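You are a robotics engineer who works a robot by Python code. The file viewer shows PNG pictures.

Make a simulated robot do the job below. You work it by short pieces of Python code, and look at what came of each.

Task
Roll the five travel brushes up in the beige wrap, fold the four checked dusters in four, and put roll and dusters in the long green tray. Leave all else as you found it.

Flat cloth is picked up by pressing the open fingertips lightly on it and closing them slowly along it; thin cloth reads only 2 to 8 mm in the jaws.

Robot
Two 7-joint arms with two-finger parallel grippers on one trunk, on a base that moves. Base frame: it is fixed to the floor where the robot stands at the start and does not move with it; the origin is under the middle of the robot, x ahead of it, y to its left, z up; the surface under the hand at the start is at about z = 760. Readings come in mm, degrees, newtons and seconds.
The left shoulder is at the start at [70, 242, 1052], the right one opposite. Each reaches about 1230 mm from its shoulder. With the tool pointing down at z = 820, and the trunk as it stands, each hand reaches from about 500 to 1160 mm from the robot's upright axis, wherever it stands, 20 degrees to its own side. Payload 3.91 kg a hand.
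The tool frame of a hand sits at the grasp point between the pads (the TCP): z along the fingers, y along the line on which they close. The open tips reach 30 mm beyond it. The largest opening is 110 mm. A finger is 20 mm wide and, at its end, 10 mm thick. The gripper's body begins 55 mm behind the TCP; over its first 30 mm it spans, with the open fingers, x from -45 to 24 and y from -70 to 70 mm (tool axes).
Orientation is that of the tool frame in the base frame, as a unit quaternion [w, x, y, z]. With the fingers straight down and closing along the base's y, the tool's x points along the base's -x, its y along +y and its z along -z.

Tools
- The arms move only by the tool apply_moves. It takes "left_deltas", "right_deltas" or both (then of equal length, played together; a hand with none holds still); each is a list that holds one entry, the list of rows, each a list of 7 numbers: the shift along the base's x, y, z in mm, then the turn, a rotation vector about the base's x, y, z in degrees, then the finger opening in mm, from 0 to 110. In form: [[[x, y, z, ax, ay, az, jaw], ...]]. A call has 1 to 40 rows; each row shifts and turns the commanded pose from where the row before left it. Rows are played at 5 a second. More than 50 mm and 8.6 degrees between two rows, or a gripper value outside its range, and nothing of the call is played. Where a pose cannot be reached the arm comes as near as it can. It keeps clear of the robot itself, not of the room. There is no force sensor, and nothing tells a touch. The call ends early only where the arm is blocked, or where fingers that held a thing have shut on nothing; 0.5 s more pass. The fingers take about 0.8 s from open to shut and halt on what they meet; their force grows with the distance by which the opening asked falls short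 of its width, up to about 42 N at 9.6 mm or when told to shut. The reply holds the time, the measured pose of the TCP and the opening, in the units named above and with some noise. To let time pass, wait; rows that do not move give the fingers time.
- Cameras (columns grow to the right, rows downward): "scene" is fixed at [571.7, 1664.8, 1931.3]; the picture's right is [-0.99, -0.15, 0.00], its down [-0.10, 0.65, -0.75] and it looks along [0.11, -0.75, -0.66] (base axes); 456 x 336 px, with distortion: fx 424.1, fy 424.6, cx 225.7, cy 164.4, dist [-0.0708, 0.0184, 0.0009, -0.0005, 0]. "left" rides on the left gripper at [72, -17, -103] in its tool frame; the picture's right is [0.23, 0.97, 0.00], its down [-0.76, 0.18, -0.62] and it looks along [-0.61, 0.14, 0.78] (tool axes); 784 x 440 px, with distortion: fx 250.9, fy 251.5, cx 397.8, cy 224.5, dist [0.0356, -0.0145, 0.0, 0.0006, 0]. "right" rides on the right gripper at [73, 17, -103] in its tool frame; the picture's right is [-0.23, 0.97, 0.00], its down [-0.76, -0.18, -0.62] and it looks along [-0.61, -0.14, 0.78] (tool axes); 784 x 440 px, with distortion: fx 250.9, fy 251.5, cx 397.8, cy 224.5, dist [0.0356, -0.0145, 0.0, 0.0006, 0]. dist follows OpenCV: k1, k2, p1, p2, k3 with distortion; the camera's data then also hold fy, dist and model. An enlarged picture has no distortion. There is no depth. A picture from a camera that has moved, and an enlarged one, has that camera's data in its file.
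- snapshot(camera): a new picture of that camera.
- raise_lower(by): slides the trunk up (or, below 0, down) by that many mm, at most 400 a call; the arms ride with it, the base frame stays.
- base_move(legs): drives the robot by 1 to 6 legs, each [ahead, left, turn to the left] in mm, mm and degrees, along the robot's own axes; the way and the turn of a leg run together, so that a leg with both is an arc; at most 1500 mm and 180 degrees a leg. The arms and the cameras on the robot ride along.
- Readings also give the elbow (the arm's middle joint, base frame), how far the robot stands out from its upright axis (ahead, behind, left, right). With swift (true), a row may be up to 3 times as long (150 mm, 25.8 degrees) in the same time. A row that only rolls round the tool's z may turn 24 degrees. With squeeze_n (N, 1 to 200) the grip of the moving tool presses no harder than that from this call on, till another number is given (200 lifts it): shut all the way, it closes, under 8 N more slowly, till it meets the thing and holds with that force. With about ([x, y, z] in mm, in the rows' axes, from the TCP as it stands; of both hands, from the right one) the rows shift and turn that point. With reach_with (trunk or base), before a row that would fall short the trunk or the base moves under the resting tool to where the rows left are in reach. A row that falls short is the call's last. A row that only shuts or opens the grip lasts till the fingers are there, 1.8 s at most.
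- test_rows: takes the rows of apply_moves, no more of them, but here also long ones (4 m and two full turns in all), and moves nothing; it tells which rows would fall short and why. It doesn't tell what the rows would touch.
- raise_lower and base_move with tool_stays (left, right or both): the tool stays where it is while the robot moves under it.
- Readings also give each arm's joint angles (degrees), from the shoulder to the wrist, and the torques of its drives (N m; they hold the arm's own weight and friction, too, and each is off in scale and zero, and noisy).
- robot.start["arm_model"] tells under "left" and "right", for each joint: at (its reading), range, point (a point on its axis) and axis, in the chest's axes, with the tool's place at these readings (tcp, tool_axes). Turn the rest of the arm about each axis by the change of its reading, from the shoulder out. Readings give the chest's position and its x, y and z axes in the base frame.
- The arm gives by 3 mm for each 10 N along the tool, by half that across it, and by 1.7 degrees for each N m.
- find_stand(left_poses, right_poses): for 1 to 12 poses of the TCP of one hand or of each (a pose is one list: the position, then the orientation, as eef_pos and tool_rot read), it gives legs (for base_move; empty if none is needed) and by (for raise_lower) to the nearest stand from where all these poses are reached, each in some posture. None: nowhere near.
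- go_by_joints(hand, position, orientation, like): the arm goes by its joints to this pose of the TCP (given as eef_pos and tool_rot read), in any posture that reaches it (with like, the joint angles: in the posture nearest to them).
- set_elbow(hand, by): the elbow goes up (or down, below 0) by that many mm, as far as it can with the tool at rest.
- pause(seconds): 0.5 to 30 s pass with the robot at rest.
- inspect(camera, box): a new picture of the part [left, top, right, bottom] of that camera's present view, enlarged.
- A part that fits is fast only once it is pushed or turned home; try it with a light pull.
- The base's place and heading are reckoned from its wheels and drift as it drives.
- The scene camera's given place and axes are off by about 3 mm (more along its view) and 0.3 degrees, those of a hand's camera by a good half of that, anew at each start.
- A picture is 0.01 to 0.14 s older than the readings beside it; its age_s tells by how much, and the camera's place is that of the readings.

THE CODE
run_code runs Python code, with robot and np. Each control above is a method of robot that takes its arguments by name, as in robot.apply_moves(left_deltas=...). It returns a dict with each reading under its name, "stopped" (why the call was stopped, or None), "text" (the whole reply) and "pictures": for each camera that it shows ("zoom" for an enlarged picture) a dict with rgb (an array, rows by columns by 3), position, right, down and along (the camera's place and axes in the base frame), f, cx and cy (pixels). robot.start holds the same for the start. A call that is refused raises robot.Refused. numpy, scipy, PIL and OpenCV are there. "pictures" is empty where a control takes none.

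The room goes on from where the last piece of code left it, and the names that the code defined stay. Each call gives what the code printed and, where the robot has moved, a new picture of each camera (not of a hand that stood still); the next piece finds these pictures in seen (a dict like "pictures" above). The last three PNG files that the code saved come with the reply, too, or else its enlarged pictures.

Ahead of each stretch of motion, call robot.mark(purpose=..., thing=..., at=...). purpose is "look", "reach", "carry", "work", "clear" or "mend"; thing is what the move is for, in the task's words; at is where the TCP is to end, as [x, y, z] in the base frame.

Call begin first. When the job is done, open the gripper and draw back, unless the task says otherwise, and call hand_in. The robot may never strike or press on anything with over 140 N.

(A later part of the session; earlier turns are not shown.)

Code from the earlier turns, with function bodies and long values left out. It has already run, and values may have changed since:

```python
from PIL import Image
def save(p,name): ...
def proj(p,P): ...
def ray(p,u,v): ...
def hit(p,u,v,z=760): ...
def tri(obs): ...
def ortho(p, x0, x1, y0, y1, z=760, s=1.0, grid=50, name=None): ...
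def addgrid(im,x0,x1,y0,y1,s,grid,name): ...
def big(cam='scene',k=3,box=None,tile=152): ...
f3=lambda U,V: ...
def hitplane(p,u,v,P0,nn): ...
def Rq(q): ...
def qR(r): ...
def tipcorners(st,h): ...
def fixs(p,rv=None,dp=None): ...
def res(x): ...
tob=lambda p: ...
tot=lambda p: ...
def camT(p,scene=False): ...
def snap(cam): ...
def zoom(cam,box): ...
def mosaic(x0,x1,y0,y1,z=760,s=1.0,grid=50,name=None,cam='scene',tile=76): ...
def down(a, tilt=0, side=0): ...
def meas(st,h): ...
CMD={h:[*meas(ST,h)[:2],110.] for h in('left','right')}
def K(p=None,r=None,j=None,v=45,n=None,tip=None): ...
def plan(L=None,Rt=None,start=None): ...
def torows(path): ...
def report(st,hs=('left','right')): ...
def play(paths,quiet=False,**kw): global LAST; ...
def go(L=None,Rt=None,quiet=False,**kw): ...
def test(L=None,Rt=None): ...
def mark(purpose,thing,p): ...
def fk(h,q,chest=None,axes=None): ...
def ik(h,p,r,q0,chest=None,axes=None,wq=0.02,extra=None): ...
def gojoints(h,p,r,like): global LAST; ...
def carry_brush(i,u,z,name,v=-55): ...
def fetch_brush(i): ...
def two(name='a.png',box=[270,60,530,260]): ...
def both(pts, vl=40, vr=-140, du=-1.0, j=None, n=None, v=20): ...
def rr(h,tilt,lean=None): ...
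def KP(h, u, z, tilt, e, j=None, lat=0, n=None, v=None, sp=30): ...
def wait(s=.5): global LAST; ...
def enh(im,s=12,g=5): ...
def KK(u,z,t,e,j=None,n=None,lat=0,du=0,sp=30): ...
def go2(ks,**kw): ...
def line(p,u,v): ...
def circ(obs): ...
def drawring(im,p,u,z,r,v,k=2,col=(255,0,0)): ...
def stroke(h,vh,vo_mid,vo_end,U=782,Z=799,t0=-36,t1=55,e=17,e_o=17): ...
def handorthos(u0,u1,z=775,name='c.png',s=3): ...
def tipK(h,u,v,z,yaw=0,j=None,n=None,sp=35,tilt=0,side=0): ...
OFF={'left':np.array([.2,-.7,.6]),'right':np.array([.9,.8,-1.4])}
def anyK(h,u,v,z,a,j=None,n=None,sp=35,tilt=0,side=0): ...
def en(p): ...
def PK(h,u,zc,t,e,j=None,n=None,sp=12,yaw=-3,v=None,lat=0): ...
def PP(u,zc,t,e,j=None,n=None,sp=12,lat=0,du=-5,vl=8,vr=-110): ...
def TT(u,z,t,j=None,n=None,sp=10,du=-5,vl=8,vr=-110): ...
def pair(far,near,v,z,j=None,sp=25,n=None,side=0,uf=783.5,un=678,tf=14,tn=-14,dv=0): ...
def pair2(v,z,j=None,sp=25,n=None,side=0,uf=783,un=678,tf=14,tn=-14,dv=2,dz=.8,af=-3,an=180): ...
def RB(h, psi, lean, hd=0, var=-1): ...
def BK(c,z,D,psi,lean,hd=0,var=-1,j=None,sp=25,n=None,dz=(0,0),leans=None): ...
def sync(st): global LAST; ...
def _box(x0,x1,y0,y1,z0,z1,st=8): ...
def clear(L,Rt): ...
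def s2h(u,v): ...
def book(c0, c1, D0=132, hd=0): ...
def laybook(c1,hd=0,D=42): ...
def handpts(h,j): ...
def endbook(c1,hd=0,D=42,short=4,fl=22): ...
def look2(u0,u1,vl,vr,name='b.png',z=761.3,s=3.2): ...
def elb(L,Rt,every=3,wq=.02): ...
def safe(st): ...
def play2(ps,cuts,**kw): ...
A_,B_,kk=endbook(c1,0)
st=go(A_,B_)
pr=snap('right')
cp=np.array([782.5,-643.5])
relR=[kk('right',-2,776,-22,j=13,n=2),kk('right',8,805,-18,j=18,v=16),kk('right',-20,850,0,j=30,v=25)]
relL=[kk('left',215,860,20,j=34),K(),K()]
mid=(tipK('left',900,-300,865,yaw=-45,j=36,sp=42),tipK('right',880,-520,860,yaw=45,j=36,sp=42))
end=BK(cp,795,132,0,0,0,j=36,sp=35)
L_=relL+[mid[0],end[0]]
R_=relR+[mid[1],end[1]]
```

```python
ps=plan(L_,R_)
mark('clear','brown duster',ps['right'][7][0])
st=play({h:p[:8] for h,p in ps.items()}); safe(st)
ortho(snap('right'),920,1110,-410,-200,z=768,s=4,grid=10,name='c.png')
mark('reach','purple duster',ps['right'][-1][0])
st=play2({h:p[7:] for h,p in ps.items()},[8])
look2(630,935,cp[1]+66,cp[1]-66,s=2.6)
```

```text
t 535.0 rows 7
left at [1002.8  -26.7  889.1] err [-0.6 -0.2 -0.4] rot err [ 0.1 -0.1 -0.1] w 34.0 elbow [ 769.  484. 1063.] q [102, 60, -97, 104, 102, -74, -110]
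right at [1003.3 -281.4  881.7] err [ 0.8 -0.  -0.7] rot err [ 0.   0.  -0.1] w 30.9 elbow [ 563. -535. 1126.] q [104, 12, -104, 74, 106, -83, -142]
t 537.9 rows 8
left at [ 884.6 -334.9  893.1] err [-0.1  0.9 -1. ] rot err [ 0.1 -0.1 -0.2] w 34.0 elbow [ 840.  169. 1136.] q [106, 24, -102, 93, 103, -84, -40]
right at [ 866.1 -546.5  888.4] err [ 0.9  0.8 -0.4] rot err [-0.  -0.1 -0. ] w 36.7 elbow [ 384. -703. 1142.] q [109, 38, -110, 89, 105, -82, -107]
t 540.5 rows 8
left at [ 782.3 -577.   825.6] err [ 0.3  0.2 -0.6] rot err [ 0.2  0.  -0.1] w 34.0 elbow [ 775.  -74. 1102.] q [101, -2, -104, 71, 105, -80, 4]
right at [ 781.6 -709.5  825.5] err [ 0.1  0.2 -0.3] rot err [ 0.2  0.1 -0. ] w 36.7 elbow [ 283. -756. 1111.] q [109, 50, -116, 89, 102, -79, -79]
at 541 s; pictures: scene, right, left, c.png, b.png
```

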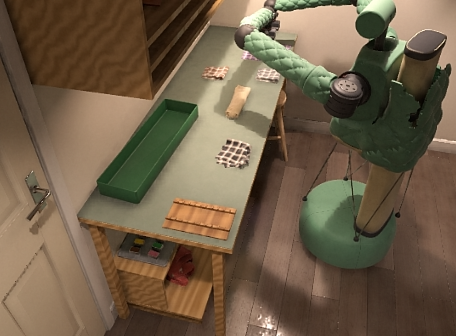

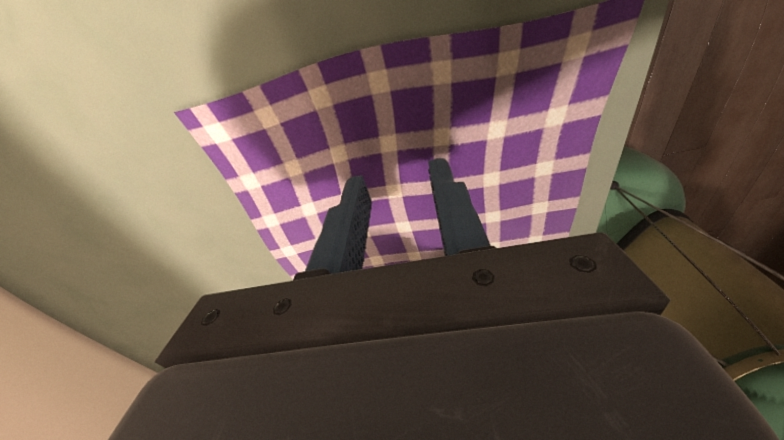

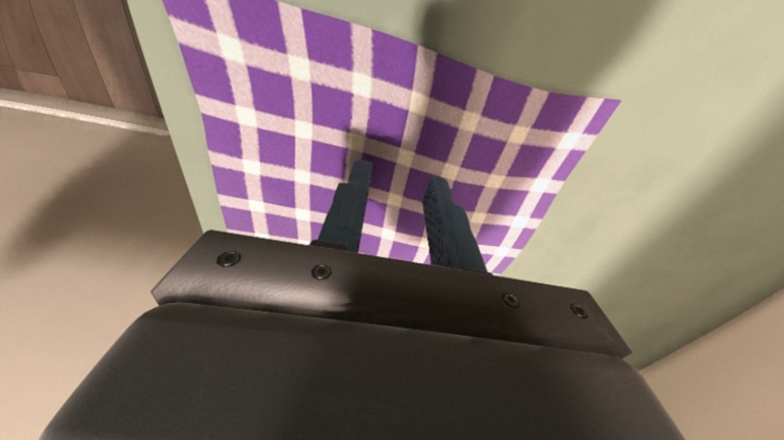

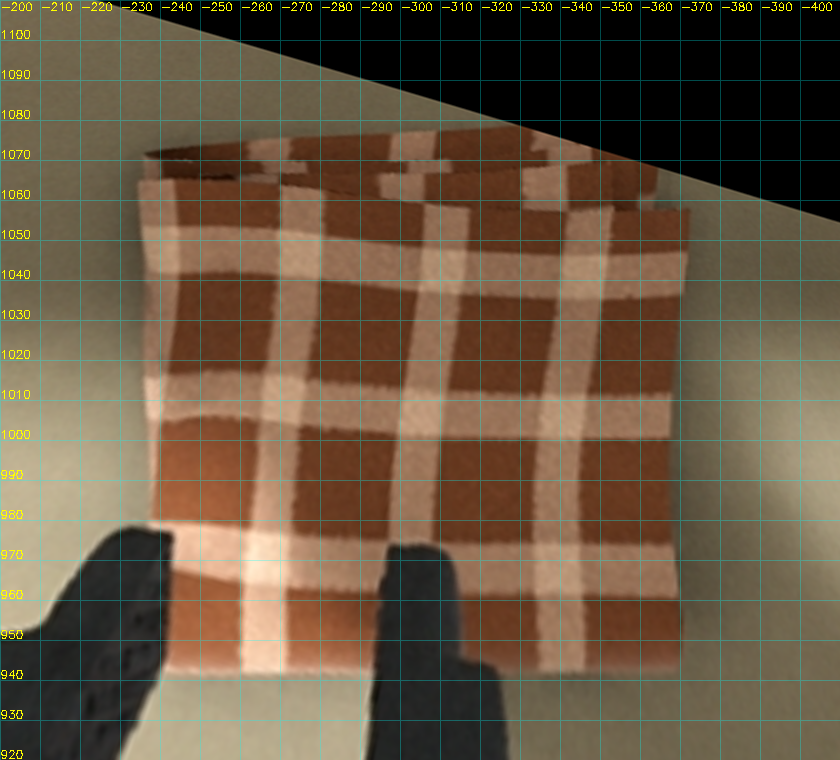

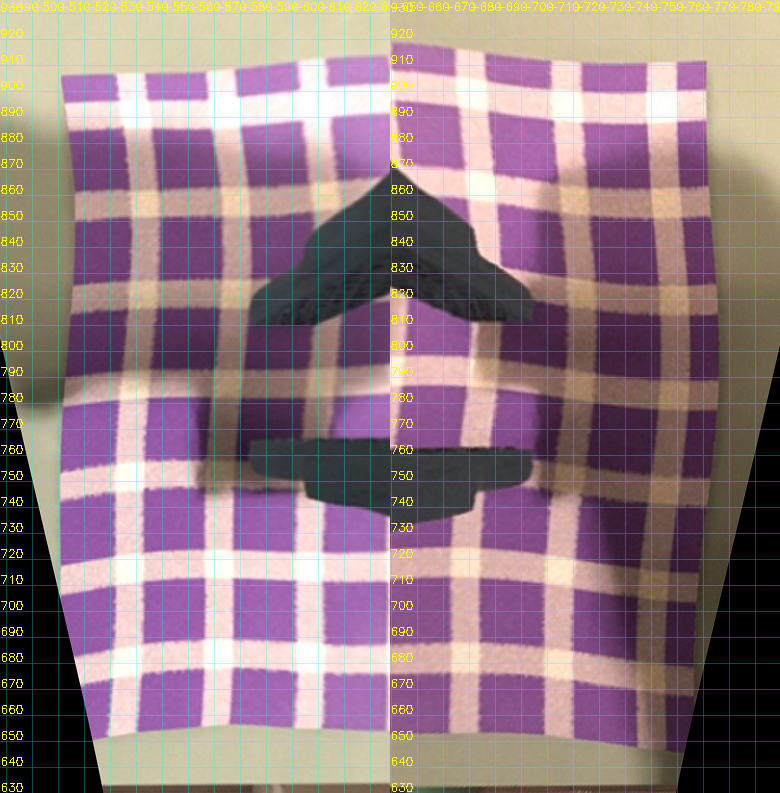

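```python
cp=np.array([781.8,-644.4]); OFF['left']=np.array([-.4,.1,.8]); OFF['right']=np.array([-.3,-.2,.4])
mark('reach','purple duster',(cp[0],cp[1]+65.5,789.3))
st=go2([BK(cp,759.3,131,0,0,0,j=36,sp=13)]); safe(st)
mark('work','purple duster',(cp[0],cp[1]+65.5,789.3))
for h in CMD: CMD[h][2]=34
st=go([K(j=1,n=8)],[K(j=1,n=8)])
c1=np.array([862.,-585.])
for hd in (0,-8):
    ks=book(cp,c1,131,hd)+laybook(c1,hd)
    test([k[0] for k in ks],[k[1] for k in ks]); elb([k[0] for k in ks],[k[1] for k in ks],every=5)
```

```text
t 542.2 rows 3
left at [ 781.7 -578.4  790.7] err [0.3 0.4 0.6] rot err [ 0.2  0.1 -0.1] w 34.0 elbow [ 776.  -79. 1084.] q [100, -3, -106, 70, 104, -78, 4]
right at [ 782.2 -710.2  791.5] err [ 0.7 -0.1  1.8] rot err [ 0.2  0.  -0. ] w 34.0 elbow [ 288. -757. 1096.] q [107, 50, -116, 88, 101, -77, -79]
t 554.7 rows 8
left at [ 781.8 -578.4  790.7] err [0.4 0.4 0.6] rot err [ 0.2  0.2 -0. ] w 2.0 elbow [ 776.  -79. 1083.] q [99, -3, -106, 70, 104, -78, 4]
right at [ 782.6 -709.9  791.5] err [1.1 0.2 1.8] rot err [ 0.1 -0.1 -0. ] w 2.0 elbow [ 288. -757. 1095.] q [106, 50, -116, 89, 100, -77, -79]
30 every row is in reach
left 0 [ 781. -579.  790.] elbow [ 775.  -88. 1077.] wrist [ 781. -579.  980.] [99, -3, -106, 70, 104, -78, 3] 0.0
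left 5 [ 809. -553.  885.] elbow [ 774.  -56. 1155.] wrist [ 771. -550. 1071.] [107, 0, -106, 75, 99, -79, 3] 0.0
left 10 [ 845. -519.  914.] elbow [ 799.   27. 1186.] wrist [ 769. -461. 1079.] [111, 9, -108, 89, 82, -63, -17] 0.0
left 15 [ 857. -521.  914.] elbow [ 829.   88. 1140.] wrist [ 820. -406. 1061.] [106, 17, -104, 91, 84, -45, -56] 0.0
left 20 [ 862. -519.  899.] elbow [ 845.  111. 1076.] wrist [ 862. -388. 1037.] [98, 20, -98, 89, 95, -41, -87] 0.0
left 25 [ 862. -438.  840.] elbow [ 853.  198. 1040.] wrist [ 862. -297.  967.] [95, 29, -100, 99, 88, -33, -84] 0.0
left 30 [ 862. -390.  792.] elbow [ 850.  250. 1007.] wrist [ 862. -241.  909.] [91, 35, -101, 104, 83, -27, -83] 0.0
right 0 [ 782. -710.  790.] elbow [ 295. -764. 1086.] wrist [ 782. -710.  980.] [106, 49, -116, 87, 101, -77, -79] 0.0
right 5 [ 810. -685.  885.] elbow [ 278. -764. 1112.] wrist [ 771. -688. 1071.] [110, 51, -112, 90, 100, -73, -80] 0.0
right 10 [ 845. -658.  914.] elbow [ 272. -773. 1073.] wrist [ 769. -716. 1078.] [103, 53, -101, 88, 112, -63, -118] 0.0
right 15 [ 857. -648.  914.] elbow [ 320. -760. 1032.] wrist [ 820. -763. 1061.] [95, 48, -92, 76, 129, -79, -160] 0.0
right 20 [ 862. -600.  901.] elbow [ 366. -739.  978.] wrist [ 862. -723. 1046.] [86, 43, -78, 73, 124, -92, -170] 0.0
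right 25 [ 862. -519.  872.] elbow [ 378. -733.  982.] wrist [ 862. -617. 1034.] [87, 41, -82, 83, 116, -86, -162] 0.0
right 30 [ 862. -469.  851.] elbow [ 394. -724.  986.] wrist [ 862. -549. 1023.] [88, 39, -84, 88, 110, -84, -156] 0.0
31 every row is in reach
left 0 [ 781. -579.  790.] elbow [ 775.  -88. 1077.] wrist [ 781. -579.  980.] [99, -3, -106, 70, 104, -78, 3] 0.0
left 5 [ 809. -554.  883.] elbow [ 775.  -57. 1153.] wrist [ 772. -551. 1070.] [107, 0, -106, 75, 99, -79, 2] 0.0
left 10 [ 850. -520.  914.] elbow [ 801.   27. 1178.] wrist [ 781. -464. 1081.] [110, 9, -107, 87, 84, -64, -21] 0.0
left 15 [ 865. -518.  915.] elbow [ 831.   90. 1131.] wrist [ 831. -406. 1064.] [105, 17, -103, 90, 86, -47, -60] 0.0
left 20 [ 868. -536.  907.] elbow [ 844.   90. 1049.] wrist [ 886. -409. 1046.] [95, 18, -92, 83, 103, -47, -102] 0.0
left 25 [ 880. -454.  854.] elbow [ 854.  182. 1009.] wrist [ 899. -316.  983.] [90, 27, -93, 93, 100, -41, -104] 0.0
left 30 [ 888. -397.  796.] elbow [849. 245. 961.] wrist [ 909. -249.  913.] [84, 34, -92, 97, 100, -34, -109] 0.0
left 31 [ 889. -392.  792.] elbow [848. 250. 959.] wrist [ 909. -244.  909.] [84, 34, -92, 98, 100, -34, -109] 0.0
right 0 [ 782. -710.  790.] elbow [ 295. -764. 1086.] wrist [ 782. -710.  980.] [106, 49, -116, 87, 101, -77, -79] 0.0
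right 5 [ 808. -686.  883.] elbow [ 278. -764. 1113.] wrist [ 771. -688. 1069.] [110, 51, -112, 91, 100, -73, -79] 0.0
right 10 [ 834. -658.  913.] elbow [ 260. -775. 1086.] wrist [ 754. -699. 1081.] [106, 54, -104, 92, 106, -62, -104] 0.0
right 15 [ 846. -648.  914.] elbow [ 283. -773. 1042.] wrist [ 782. -746. 1064.] [97, 52, -94, 83, 124, -68, -144] 0.0
right 20 [ 858. -613.  907.] elbow [ 341. -752. 1024.] wrist [ 841. -737. 1050.] [94, 46, -90, 75, 132, -83, -168] 0.0
right 25 [ 869. -534.  879.] elbow [ 365. -740. 1034.] wrist [ 854. -636. 1038.] [95, 43, -94, 83, 124, -77, -159] 0.0
right 30 [ 877. -476.  853.] elbow [ 394. -723. 1045.] wrist [ 866. -557. 1024.] [97, 39, -98, 87, 117, -74, -152] 0.0
right 31 [ 878. -470.  851.] elbow [ 397. -721. 1047.] wrist [ 867. -550. 1023.] [97, 39, -98, 87, 117, -74, -151] 0.0
at 555 s; pictures: scene, right, left
```

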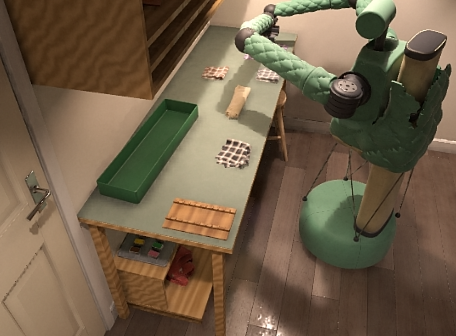

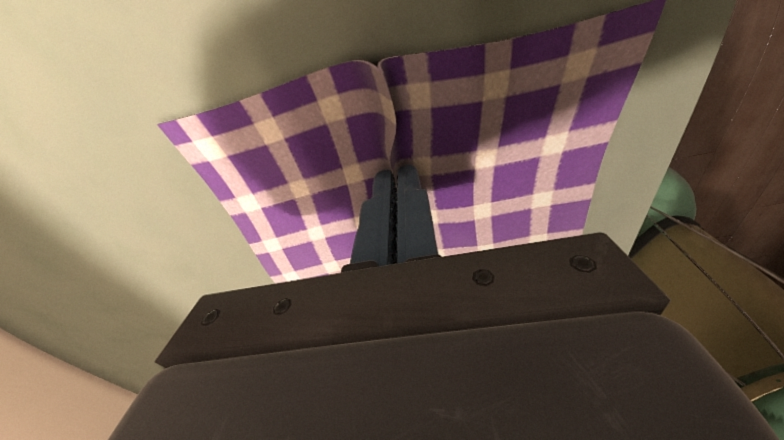

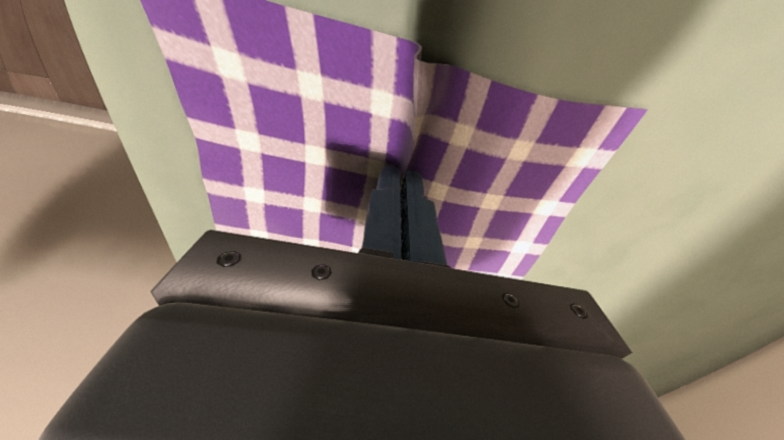

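```python
c1=np.array([856.,-585.]); hd=-4
ks=book(cp,c1,131,hd); 
mark('work','purple duster',(857,-543,912))
st=go2(ks); safe(st)
Image.fromarray(zoom('right',(250,0,560,230))['rgb']).save('c.png')
assert st['left_width']>1.3 and st['right_width']>1.3
```

```text
t 559.6 rows 19
left at [ 859.2 -543.5  910.1] err [ 0.7  0.5 -1. ] rot err [ 0.3 -0.1 -0.1] w 2.0 elbow [ 840.   90. 1085.] q [99, 16, -96, 86, 100, -45, -93]
right at [ 854.5 -625.9  909.1] err [ 1.7  0.3 -1.6] rot err [ 0.4  0.1 -0. ] w 2.0 elbow [ 338. -746. 1015.] q [91, 46, -85, 74, 130, -88, -170]
at 560 s; pictures: scene, right, left, c.png
```

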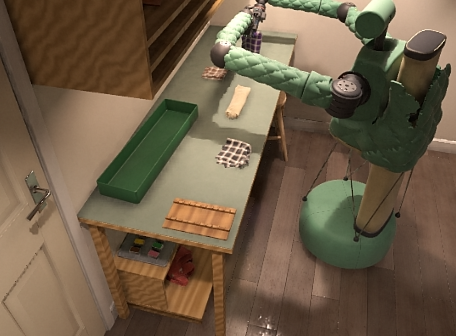

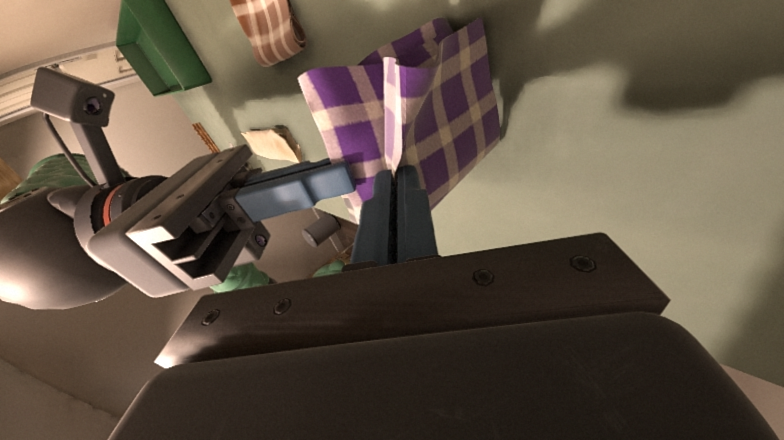

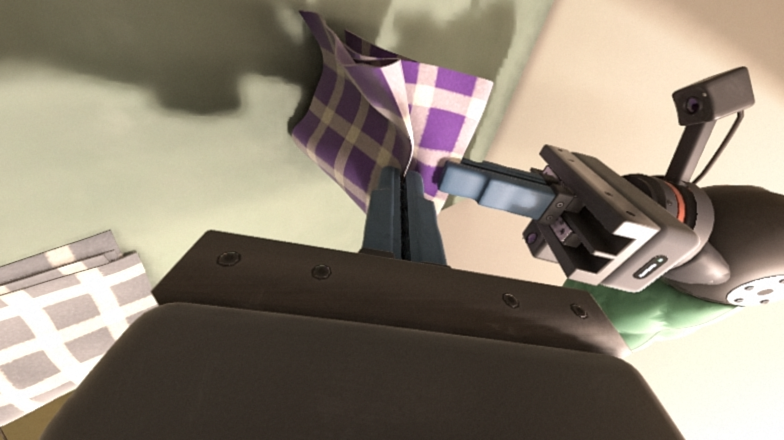

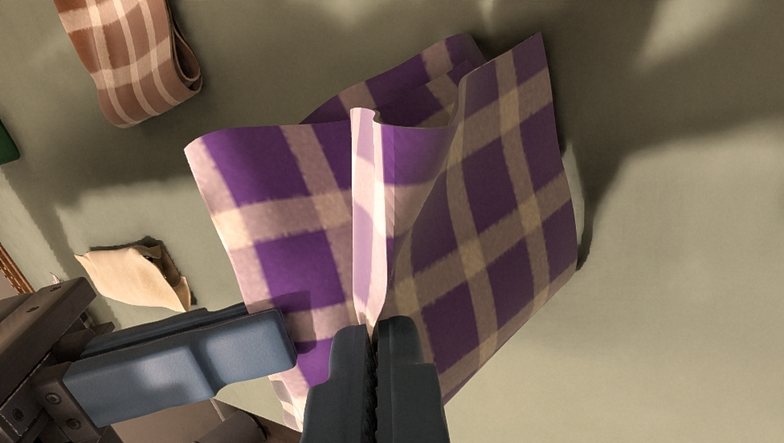

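```python
mark('work','purple duster',(869,-392,792))
ks=laybook(c1,hd); st=go2(ks); safe(st)
Image.fromarray(snap('right')['rgb']).save('d.png')
A_,B_,kk=endbook(c1,hd); test(A_,B_); clear(A_,B_)
```

```text
t 562.9 rows 12
left at [ 870.  -389.9  791.1] err [ 0.8  0.9 -1.2] rot err [ 0.1 -0.1  0.1] w 2.0 elbow [853. 257. 999.] q [90, 34, -99, 102, 90, -29, -94]
right at [ 865.  -468.3  849.3] err [ 1.2  0.9 -1.3] rot err [ 0.3  0.  -0.2] w 2.0 elbow [ 382. -723. 1028.] q [93, 41, -92, 90, 114, -78, -153]
12 every row is in reach
gap [50, 48, 46, 45, 54, 74, 86, 86, 83, 84, 83, 78, 59]
low [766, 765, 765, 772, 785, 798, 812, 806, 800, 791, 782, 775, 769]
at 563 s; pictures: scene, right, left, d.png
```

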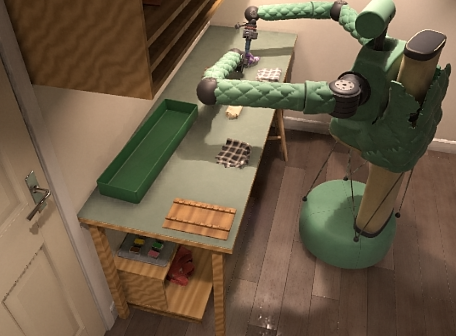

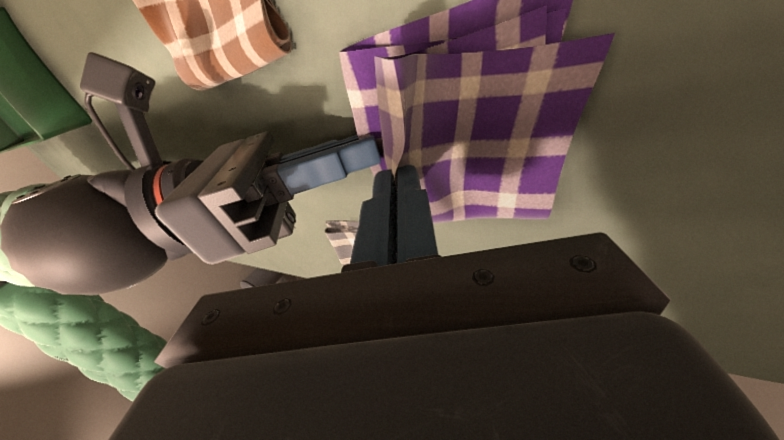

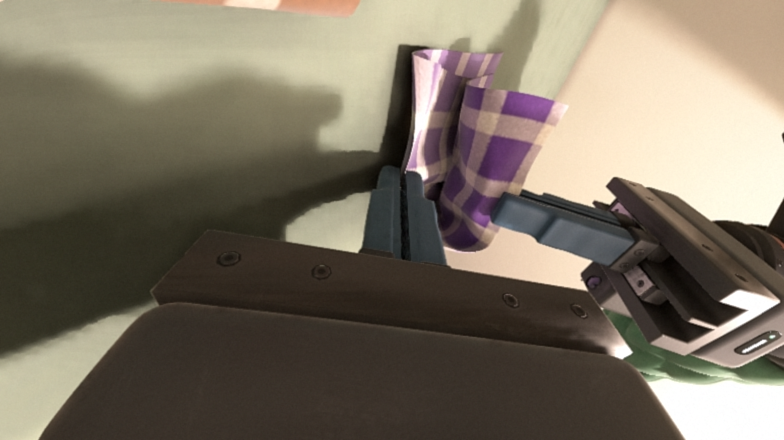

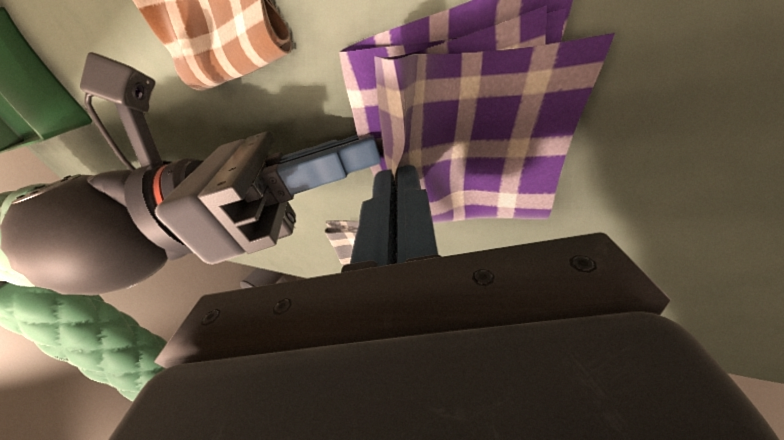

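```python
mark('work','purple duster',(869,-407,802))
st=go(A_,B_); safe(st)
ortho(snap('right'),780,970,-575,-365,z=768,s=4,grid=10,name='c.png')
```

```text
t 566.7 rows 12
left at [ 883.2 -196.   876.1] err [ 0.3 -0.2 -1.2] rot err [ 0.   0.  -0.1] w 29.6 elbow [ 813.  391. 1087.] q [103, 49, -101, 113, 101, -58, -99]
right at [ 868.3 -407.1  799.9] err [ 0.1  0.3 -1.3] rot err [ 0.1  0.  -0.1] w 2.0 elbow [ 485. -636. 1110.] q [103, 26, -110, 96, 86, -91, -131]
at 567 s; pictures: scene, right, left, c.png
```

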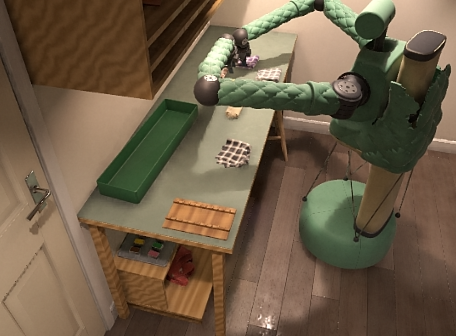

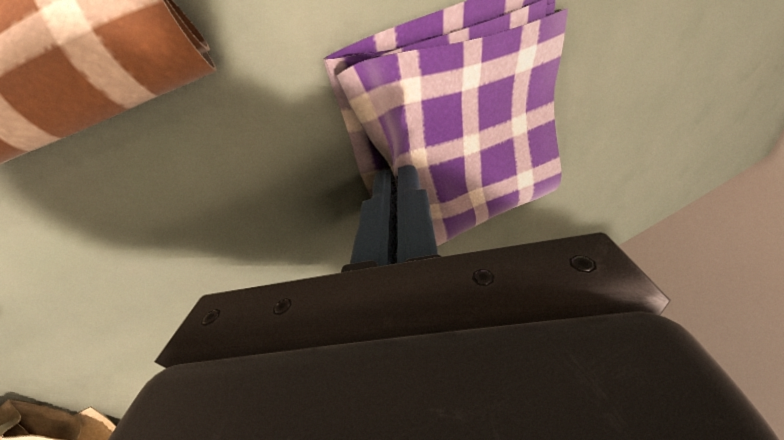

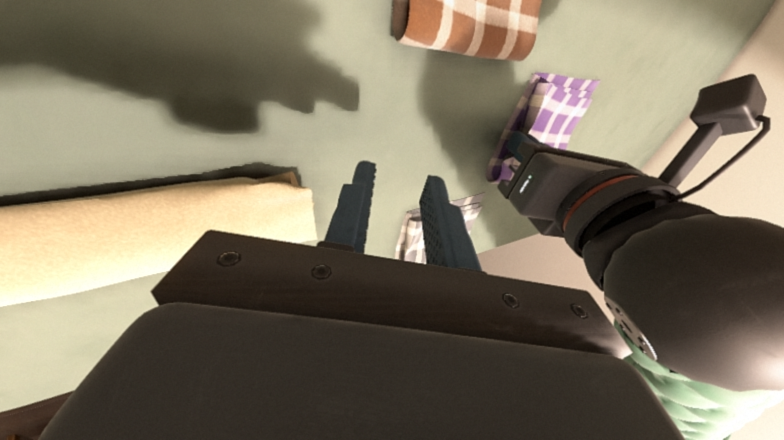

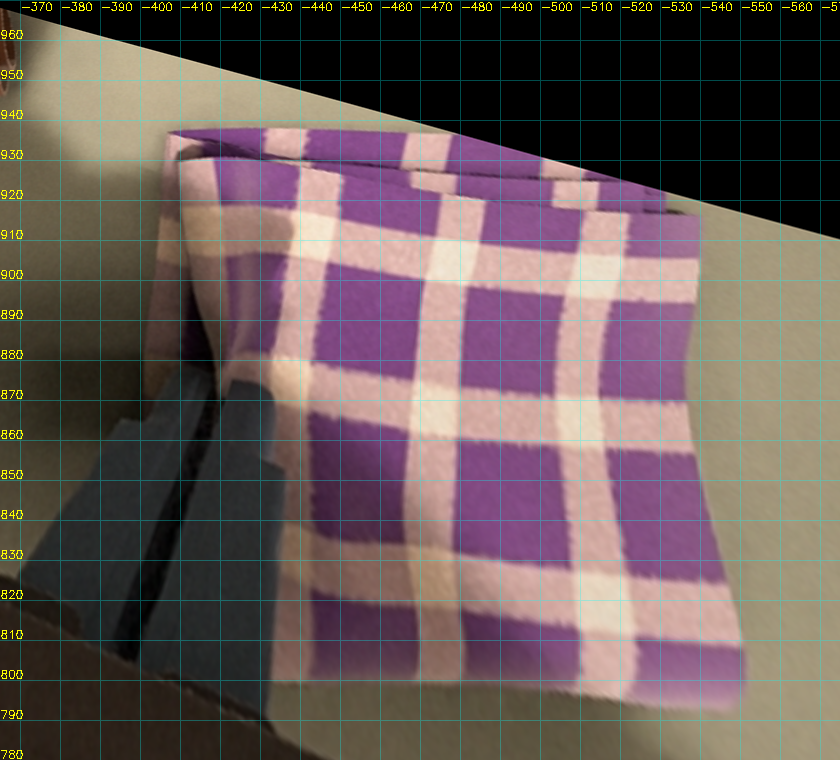

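```python
mark('clear','purple duster',(869,-420,885))
relR=[kk('right',-2,776,-22,j=13,n=2),kk('right',8,805,-18,j=18,v=16),kk('right',-15,860,0,j=30,v=25)]
st=go([kk('left',225,865,8,j=34)],relR); safe(st)
ortho(snap('right'),780,970,-575,-365,z=768,s=4,grid=10,name='c.png')
z=zoom('scene',(205,130,265,175)); Image.fromarray(z['rgb']).save('d.png')
ortho(z,630,850,240,480,z=768,s=3.5,grid=20,name='e.png')
```

```text
t 569.4 rows 8
left at [ 883.6 -186.   895.1] err [ 0.1 -0.3 -0.4] rot err [ 0.1  0.  -0.1] w 33.7 elbow [ 819.  340. 1141.] q [110, 42, -106, 109, 104, -75, -96]
right at [ 866.8 -428.4  889.9] err [ 0.2  1.1 -0.5] rot err [-0.1  0.2 -0. ] w 29.9 elbow [ 428. -683. 1110.] q [104, 34, -100, 94, 101, -87, -141]
at 569 s; pictures: scene, right, left, c.png, d.png, e.png
```

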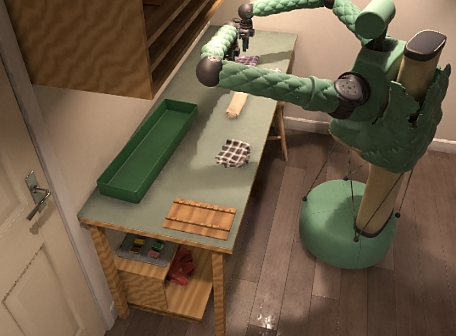

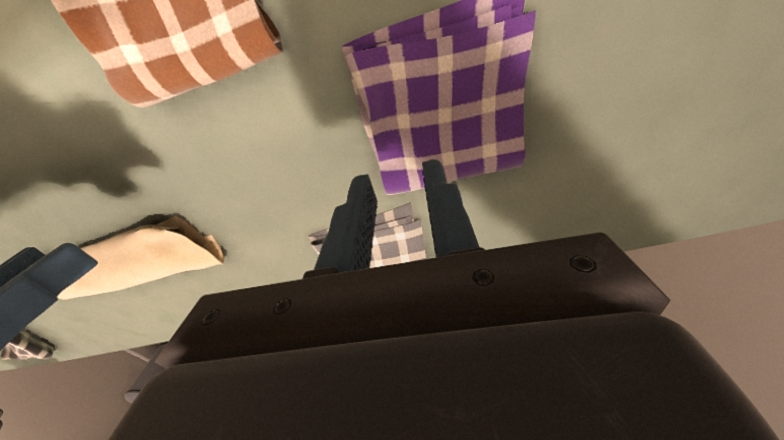

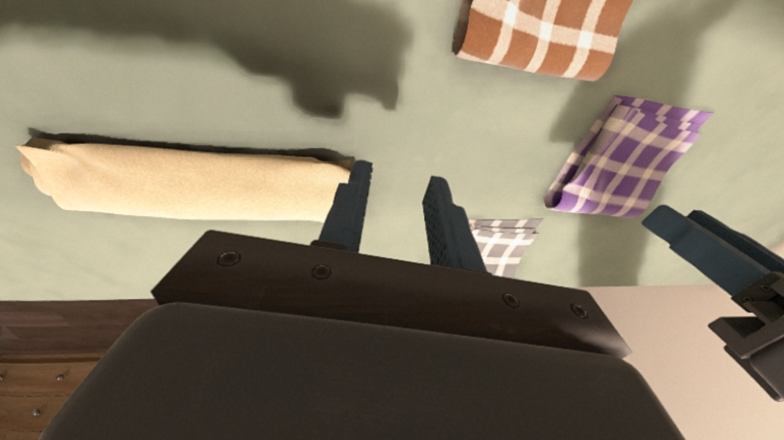

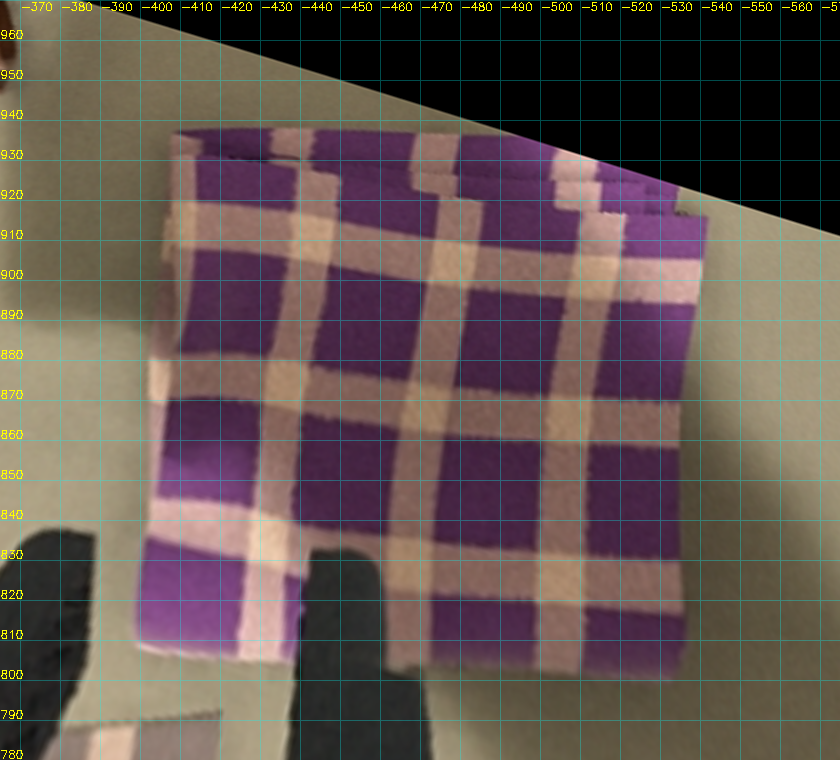

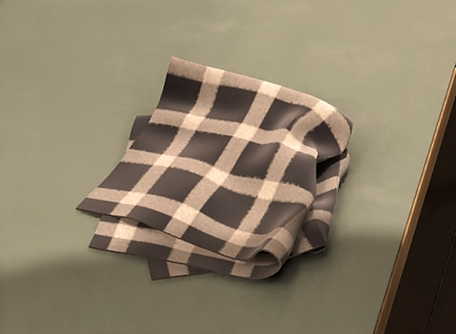

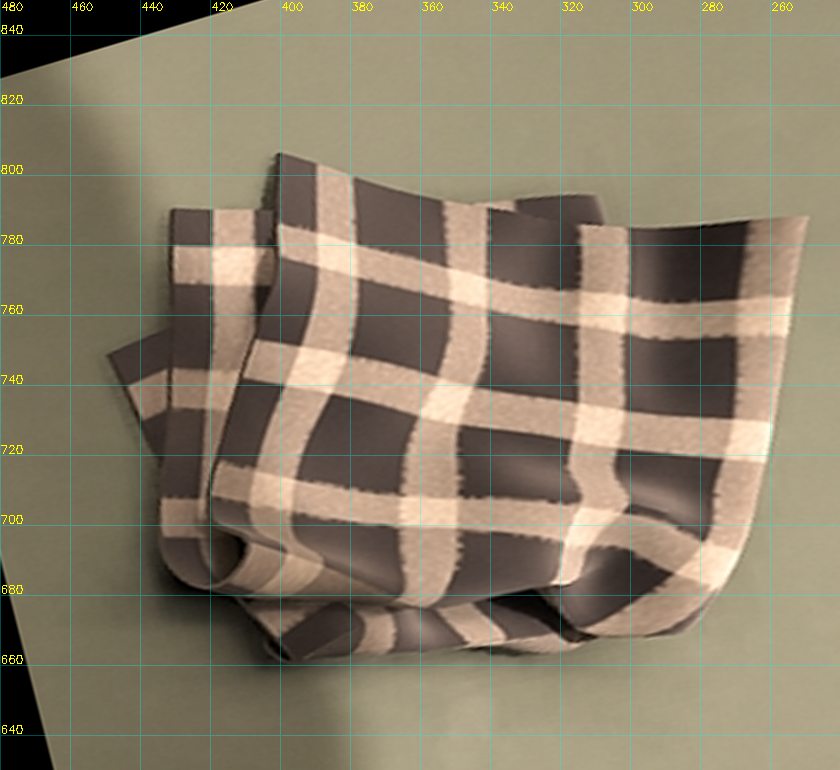

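```python
mark('mend','black duster',(897,128,895))
st=robot.base_move(legs=[[0,0,25]]); sync(st); safe(st); print(st['chest position'],st['stands out'])
pl=snap('left'); pr=snap('right')
ortho(pl,620,1230,-150,600,z=761,s=1.3,grid=50,name='c.png')
```

```text
571.1 None [152.2, -9.4, -5.0]
left at [895.2 131.4 895.2] err [0. 0. 0.] rot err [0. 0. 0.] w 33.7 elbow [ 619.  584. 1141.] q [110, 42, -106, 109, 104, -75, -96]
right at [980.3 -96.6 889.7] err [0. 0. 0.] rot err [0. 0. 0.] w 29.9 elbow [ 686. -508. 1110.] q [104, 34, -100, 94, 101, -87, -141]
[162.2, -15.3, 1005.4] [930.0, 270.0, 670.0, 600.0]
at 571 s; pictures: scene, right, left, c.png
```

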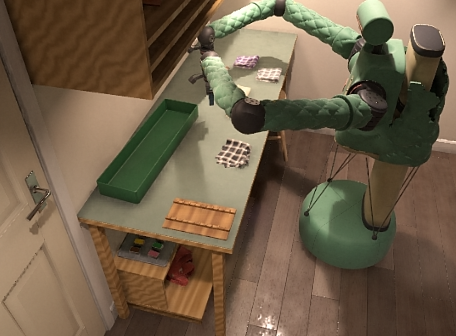

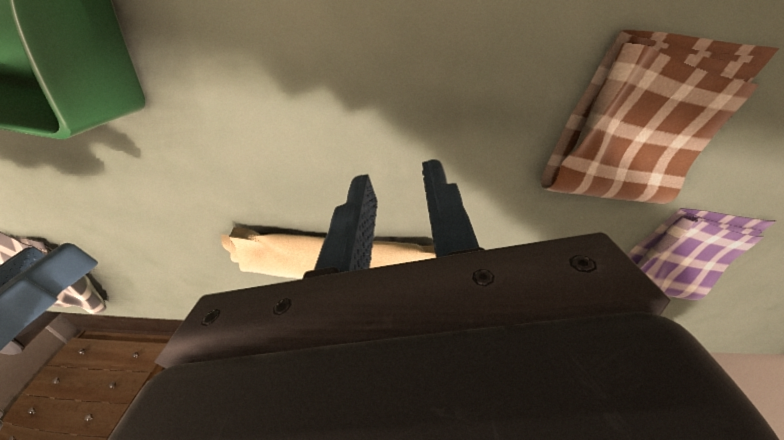

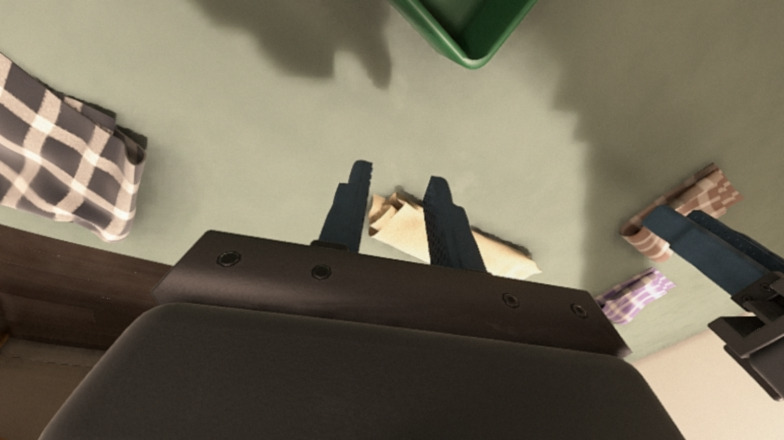

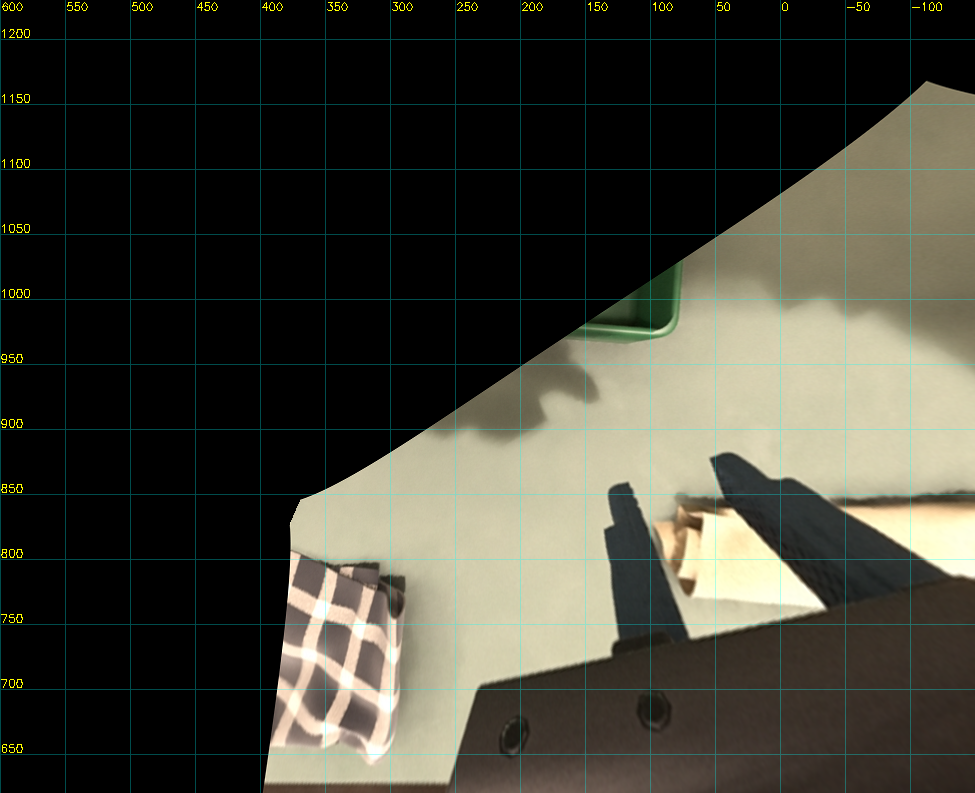

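```python
def LK(h,u,v,z,lean,hd=0,j=None,sp=25,n=None):
    # jaws along v, camera on the wall side; lean>0: body leans to +v
    return K(tip=np.array([u,v,z])+OFF[h],r=RB(h,90,lean if h=='left' else -lean,hd),j=j,v=sp,n=n)
L_=[LK('left',820,380,860,22,j=40,sp=42),LK('left',770,490,805,42,j=44,sp=30)]
test(L_); elb(L_,None,every=4)
mark('mend','black duster',(770,510,827))
st=go(L_); safe(st)
Image.fromarray(zoom('left',(370,60,700,290))['rgb']).save('c.png')
Image.fromarray(zoom('scene',(205,130,265,175))['rgb']).save('d.png')
```

```text
12 every row is in reach
left 0 [895. 131. 895.] elbow [ 624.  578. 1137.] wrist [ 886.  156. 1083.] [109, 42, -106, 108, 104, -75, -98] 0.0
left 4 [854. 280. 893.] elbow [ 503.  695. 1090.] wrist [ 848.  332. 1075.] [108, 61, -104, 113, 107, -74, -122] 0.0
left 8 [808. 422. 881.] elbow [ 375.  757. 1044.] wrist [ 808.  506. 1052.] [105, 76, -103, 112, 116, -76, -148] 0.0
left 12 [770. 510. 828.] elbow [ 291.  776. 1013.] wrist [770. 637. 969.] [100, 86, -105, 107, 131, -73, -168] 0.0
t 574.5 rows 12
left at [768.5 512.3 827.8] err [-1.1  2.1 -0.3] rot err [-0.2 -0.3 -0. ] w 42.8 elbow [ 282.  782. 1007.] q [97, 87, -101, 108, 130, -73, -167]
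at 575 s; pictures: scene, left, c.png, d.png
```

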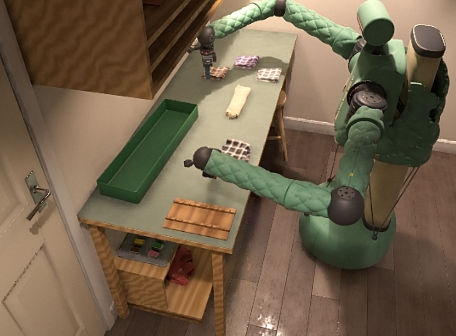

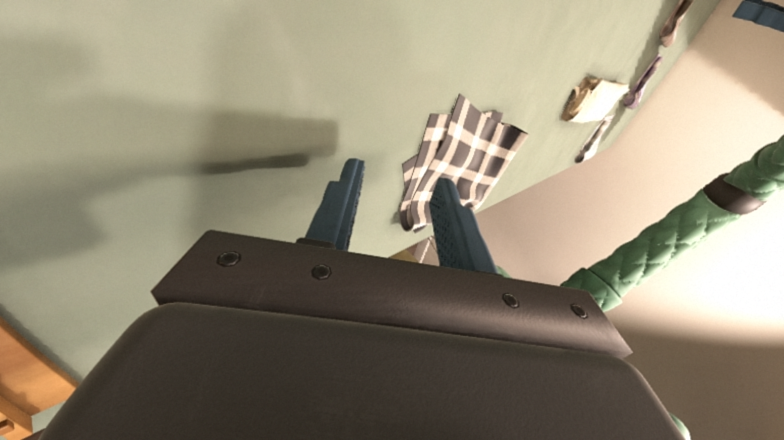

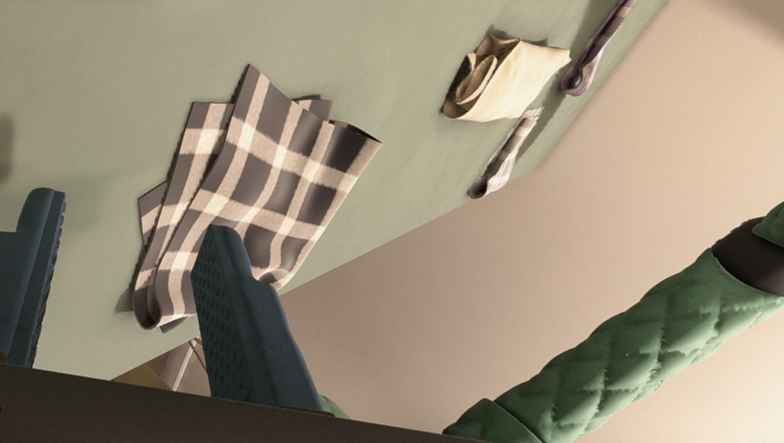

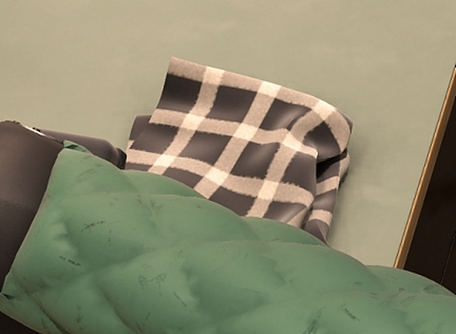

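```python
zl=zoom('left',(385,80,545,240)); Image.fromarray(zl['rgb']).resize((1568,886),Image.LANCZOS).save('c.png')
print(zl['position'].round(1))
ortho(zl,650,830,270,470,z=763,s=4.5,grid=10,name='d.png')
```

```text
[841.2 594.2 893.1]
at 575 s; pictures: c.png, d.png
```

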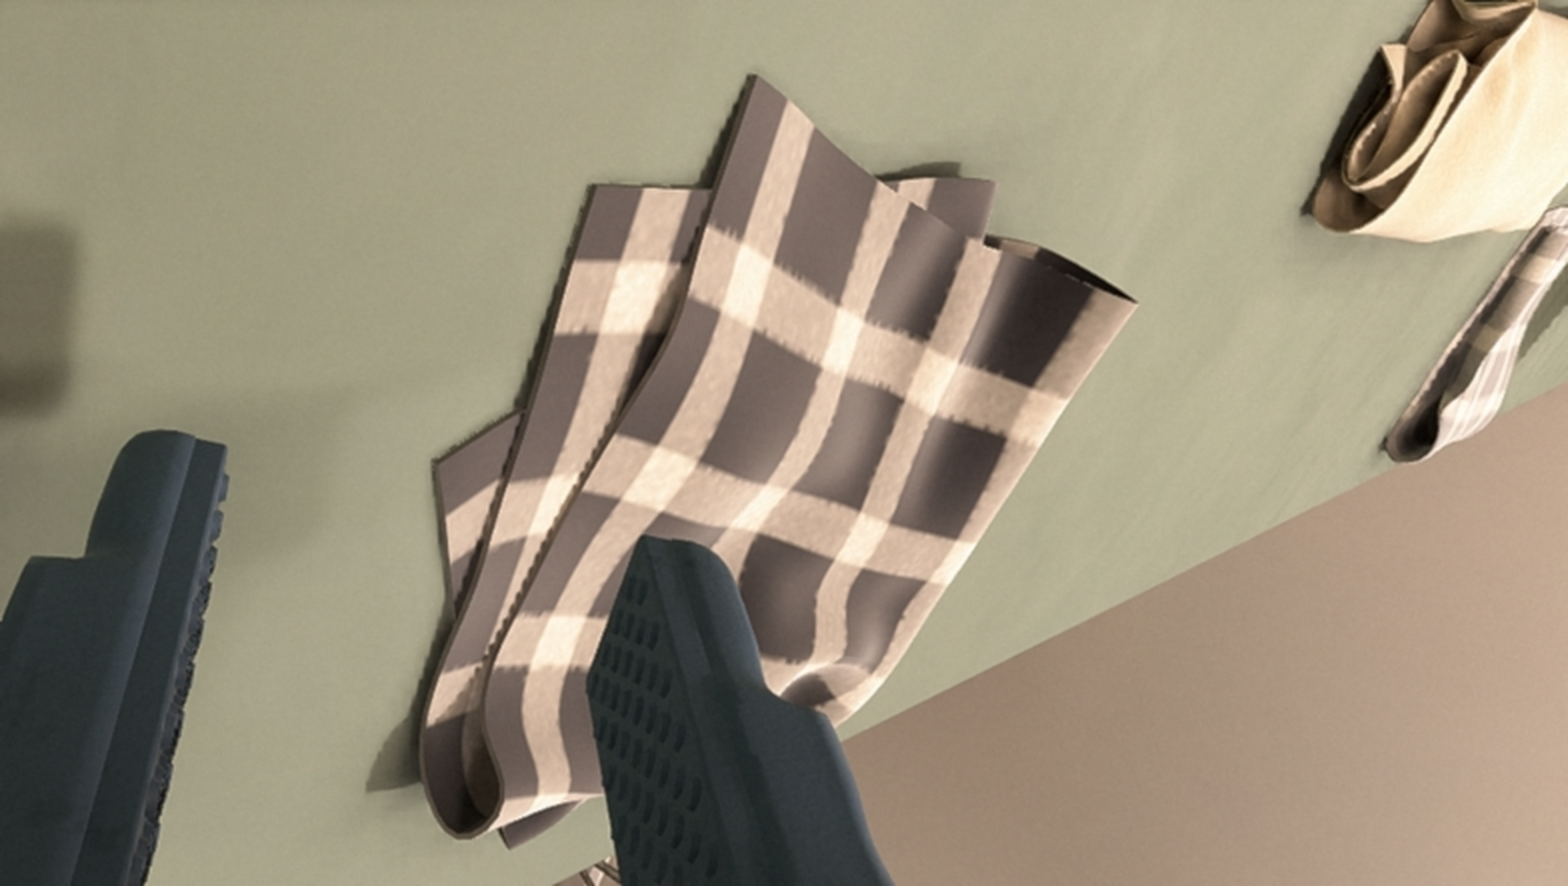

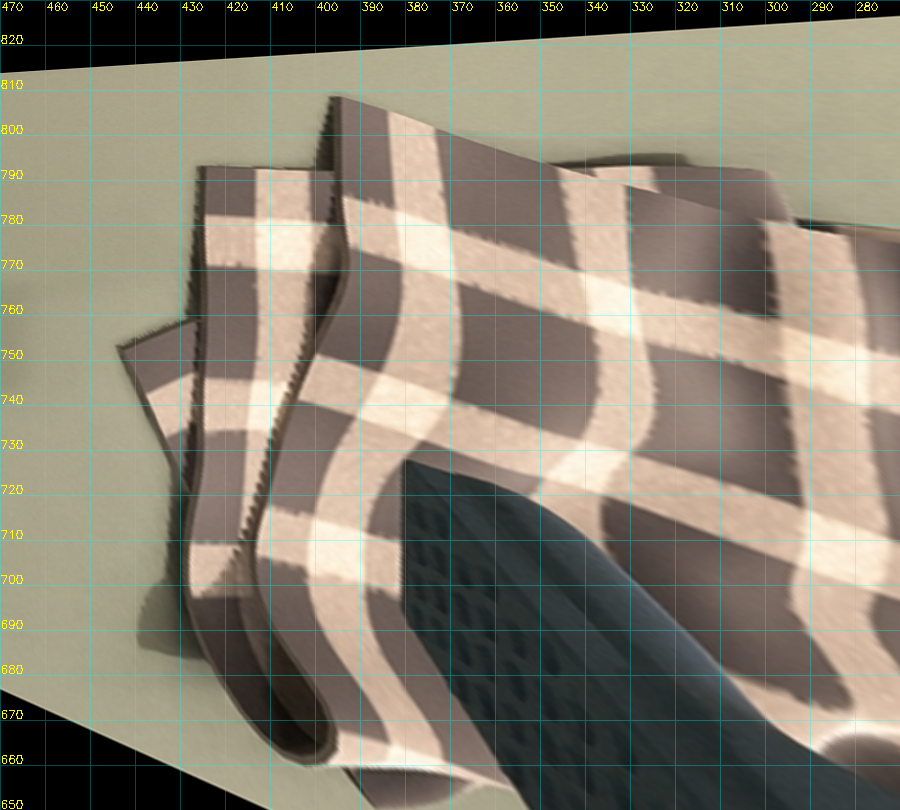

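```python
L_=[LK('left',749,443,776,6,hd=10,j=0,sp=20)]
test(L_)
mark('mend','black duster',(749,446,806))
st=go(L_); safe(st)
zl=zoom('left',(290,60,560,260)); Image.fromarray(zl['rgb']).save('c.png')
ortho(snap('left'),650,830,270,470,z=762,s=4.5,grid=10,name='d.png')
```

```text
5 every row is in reach
t 576.0 rows 5
left at [747.5 448.1 806.9] err [-0.5  2.   0.3] rot err [-0.1 -0.3  0.2] w 0.0 elbow [ 338.  771. 1025.] q [103, 80, -104, 123, 94, -82, -128]
at 576 s; pictures: scene, left, c.png, d.png
```

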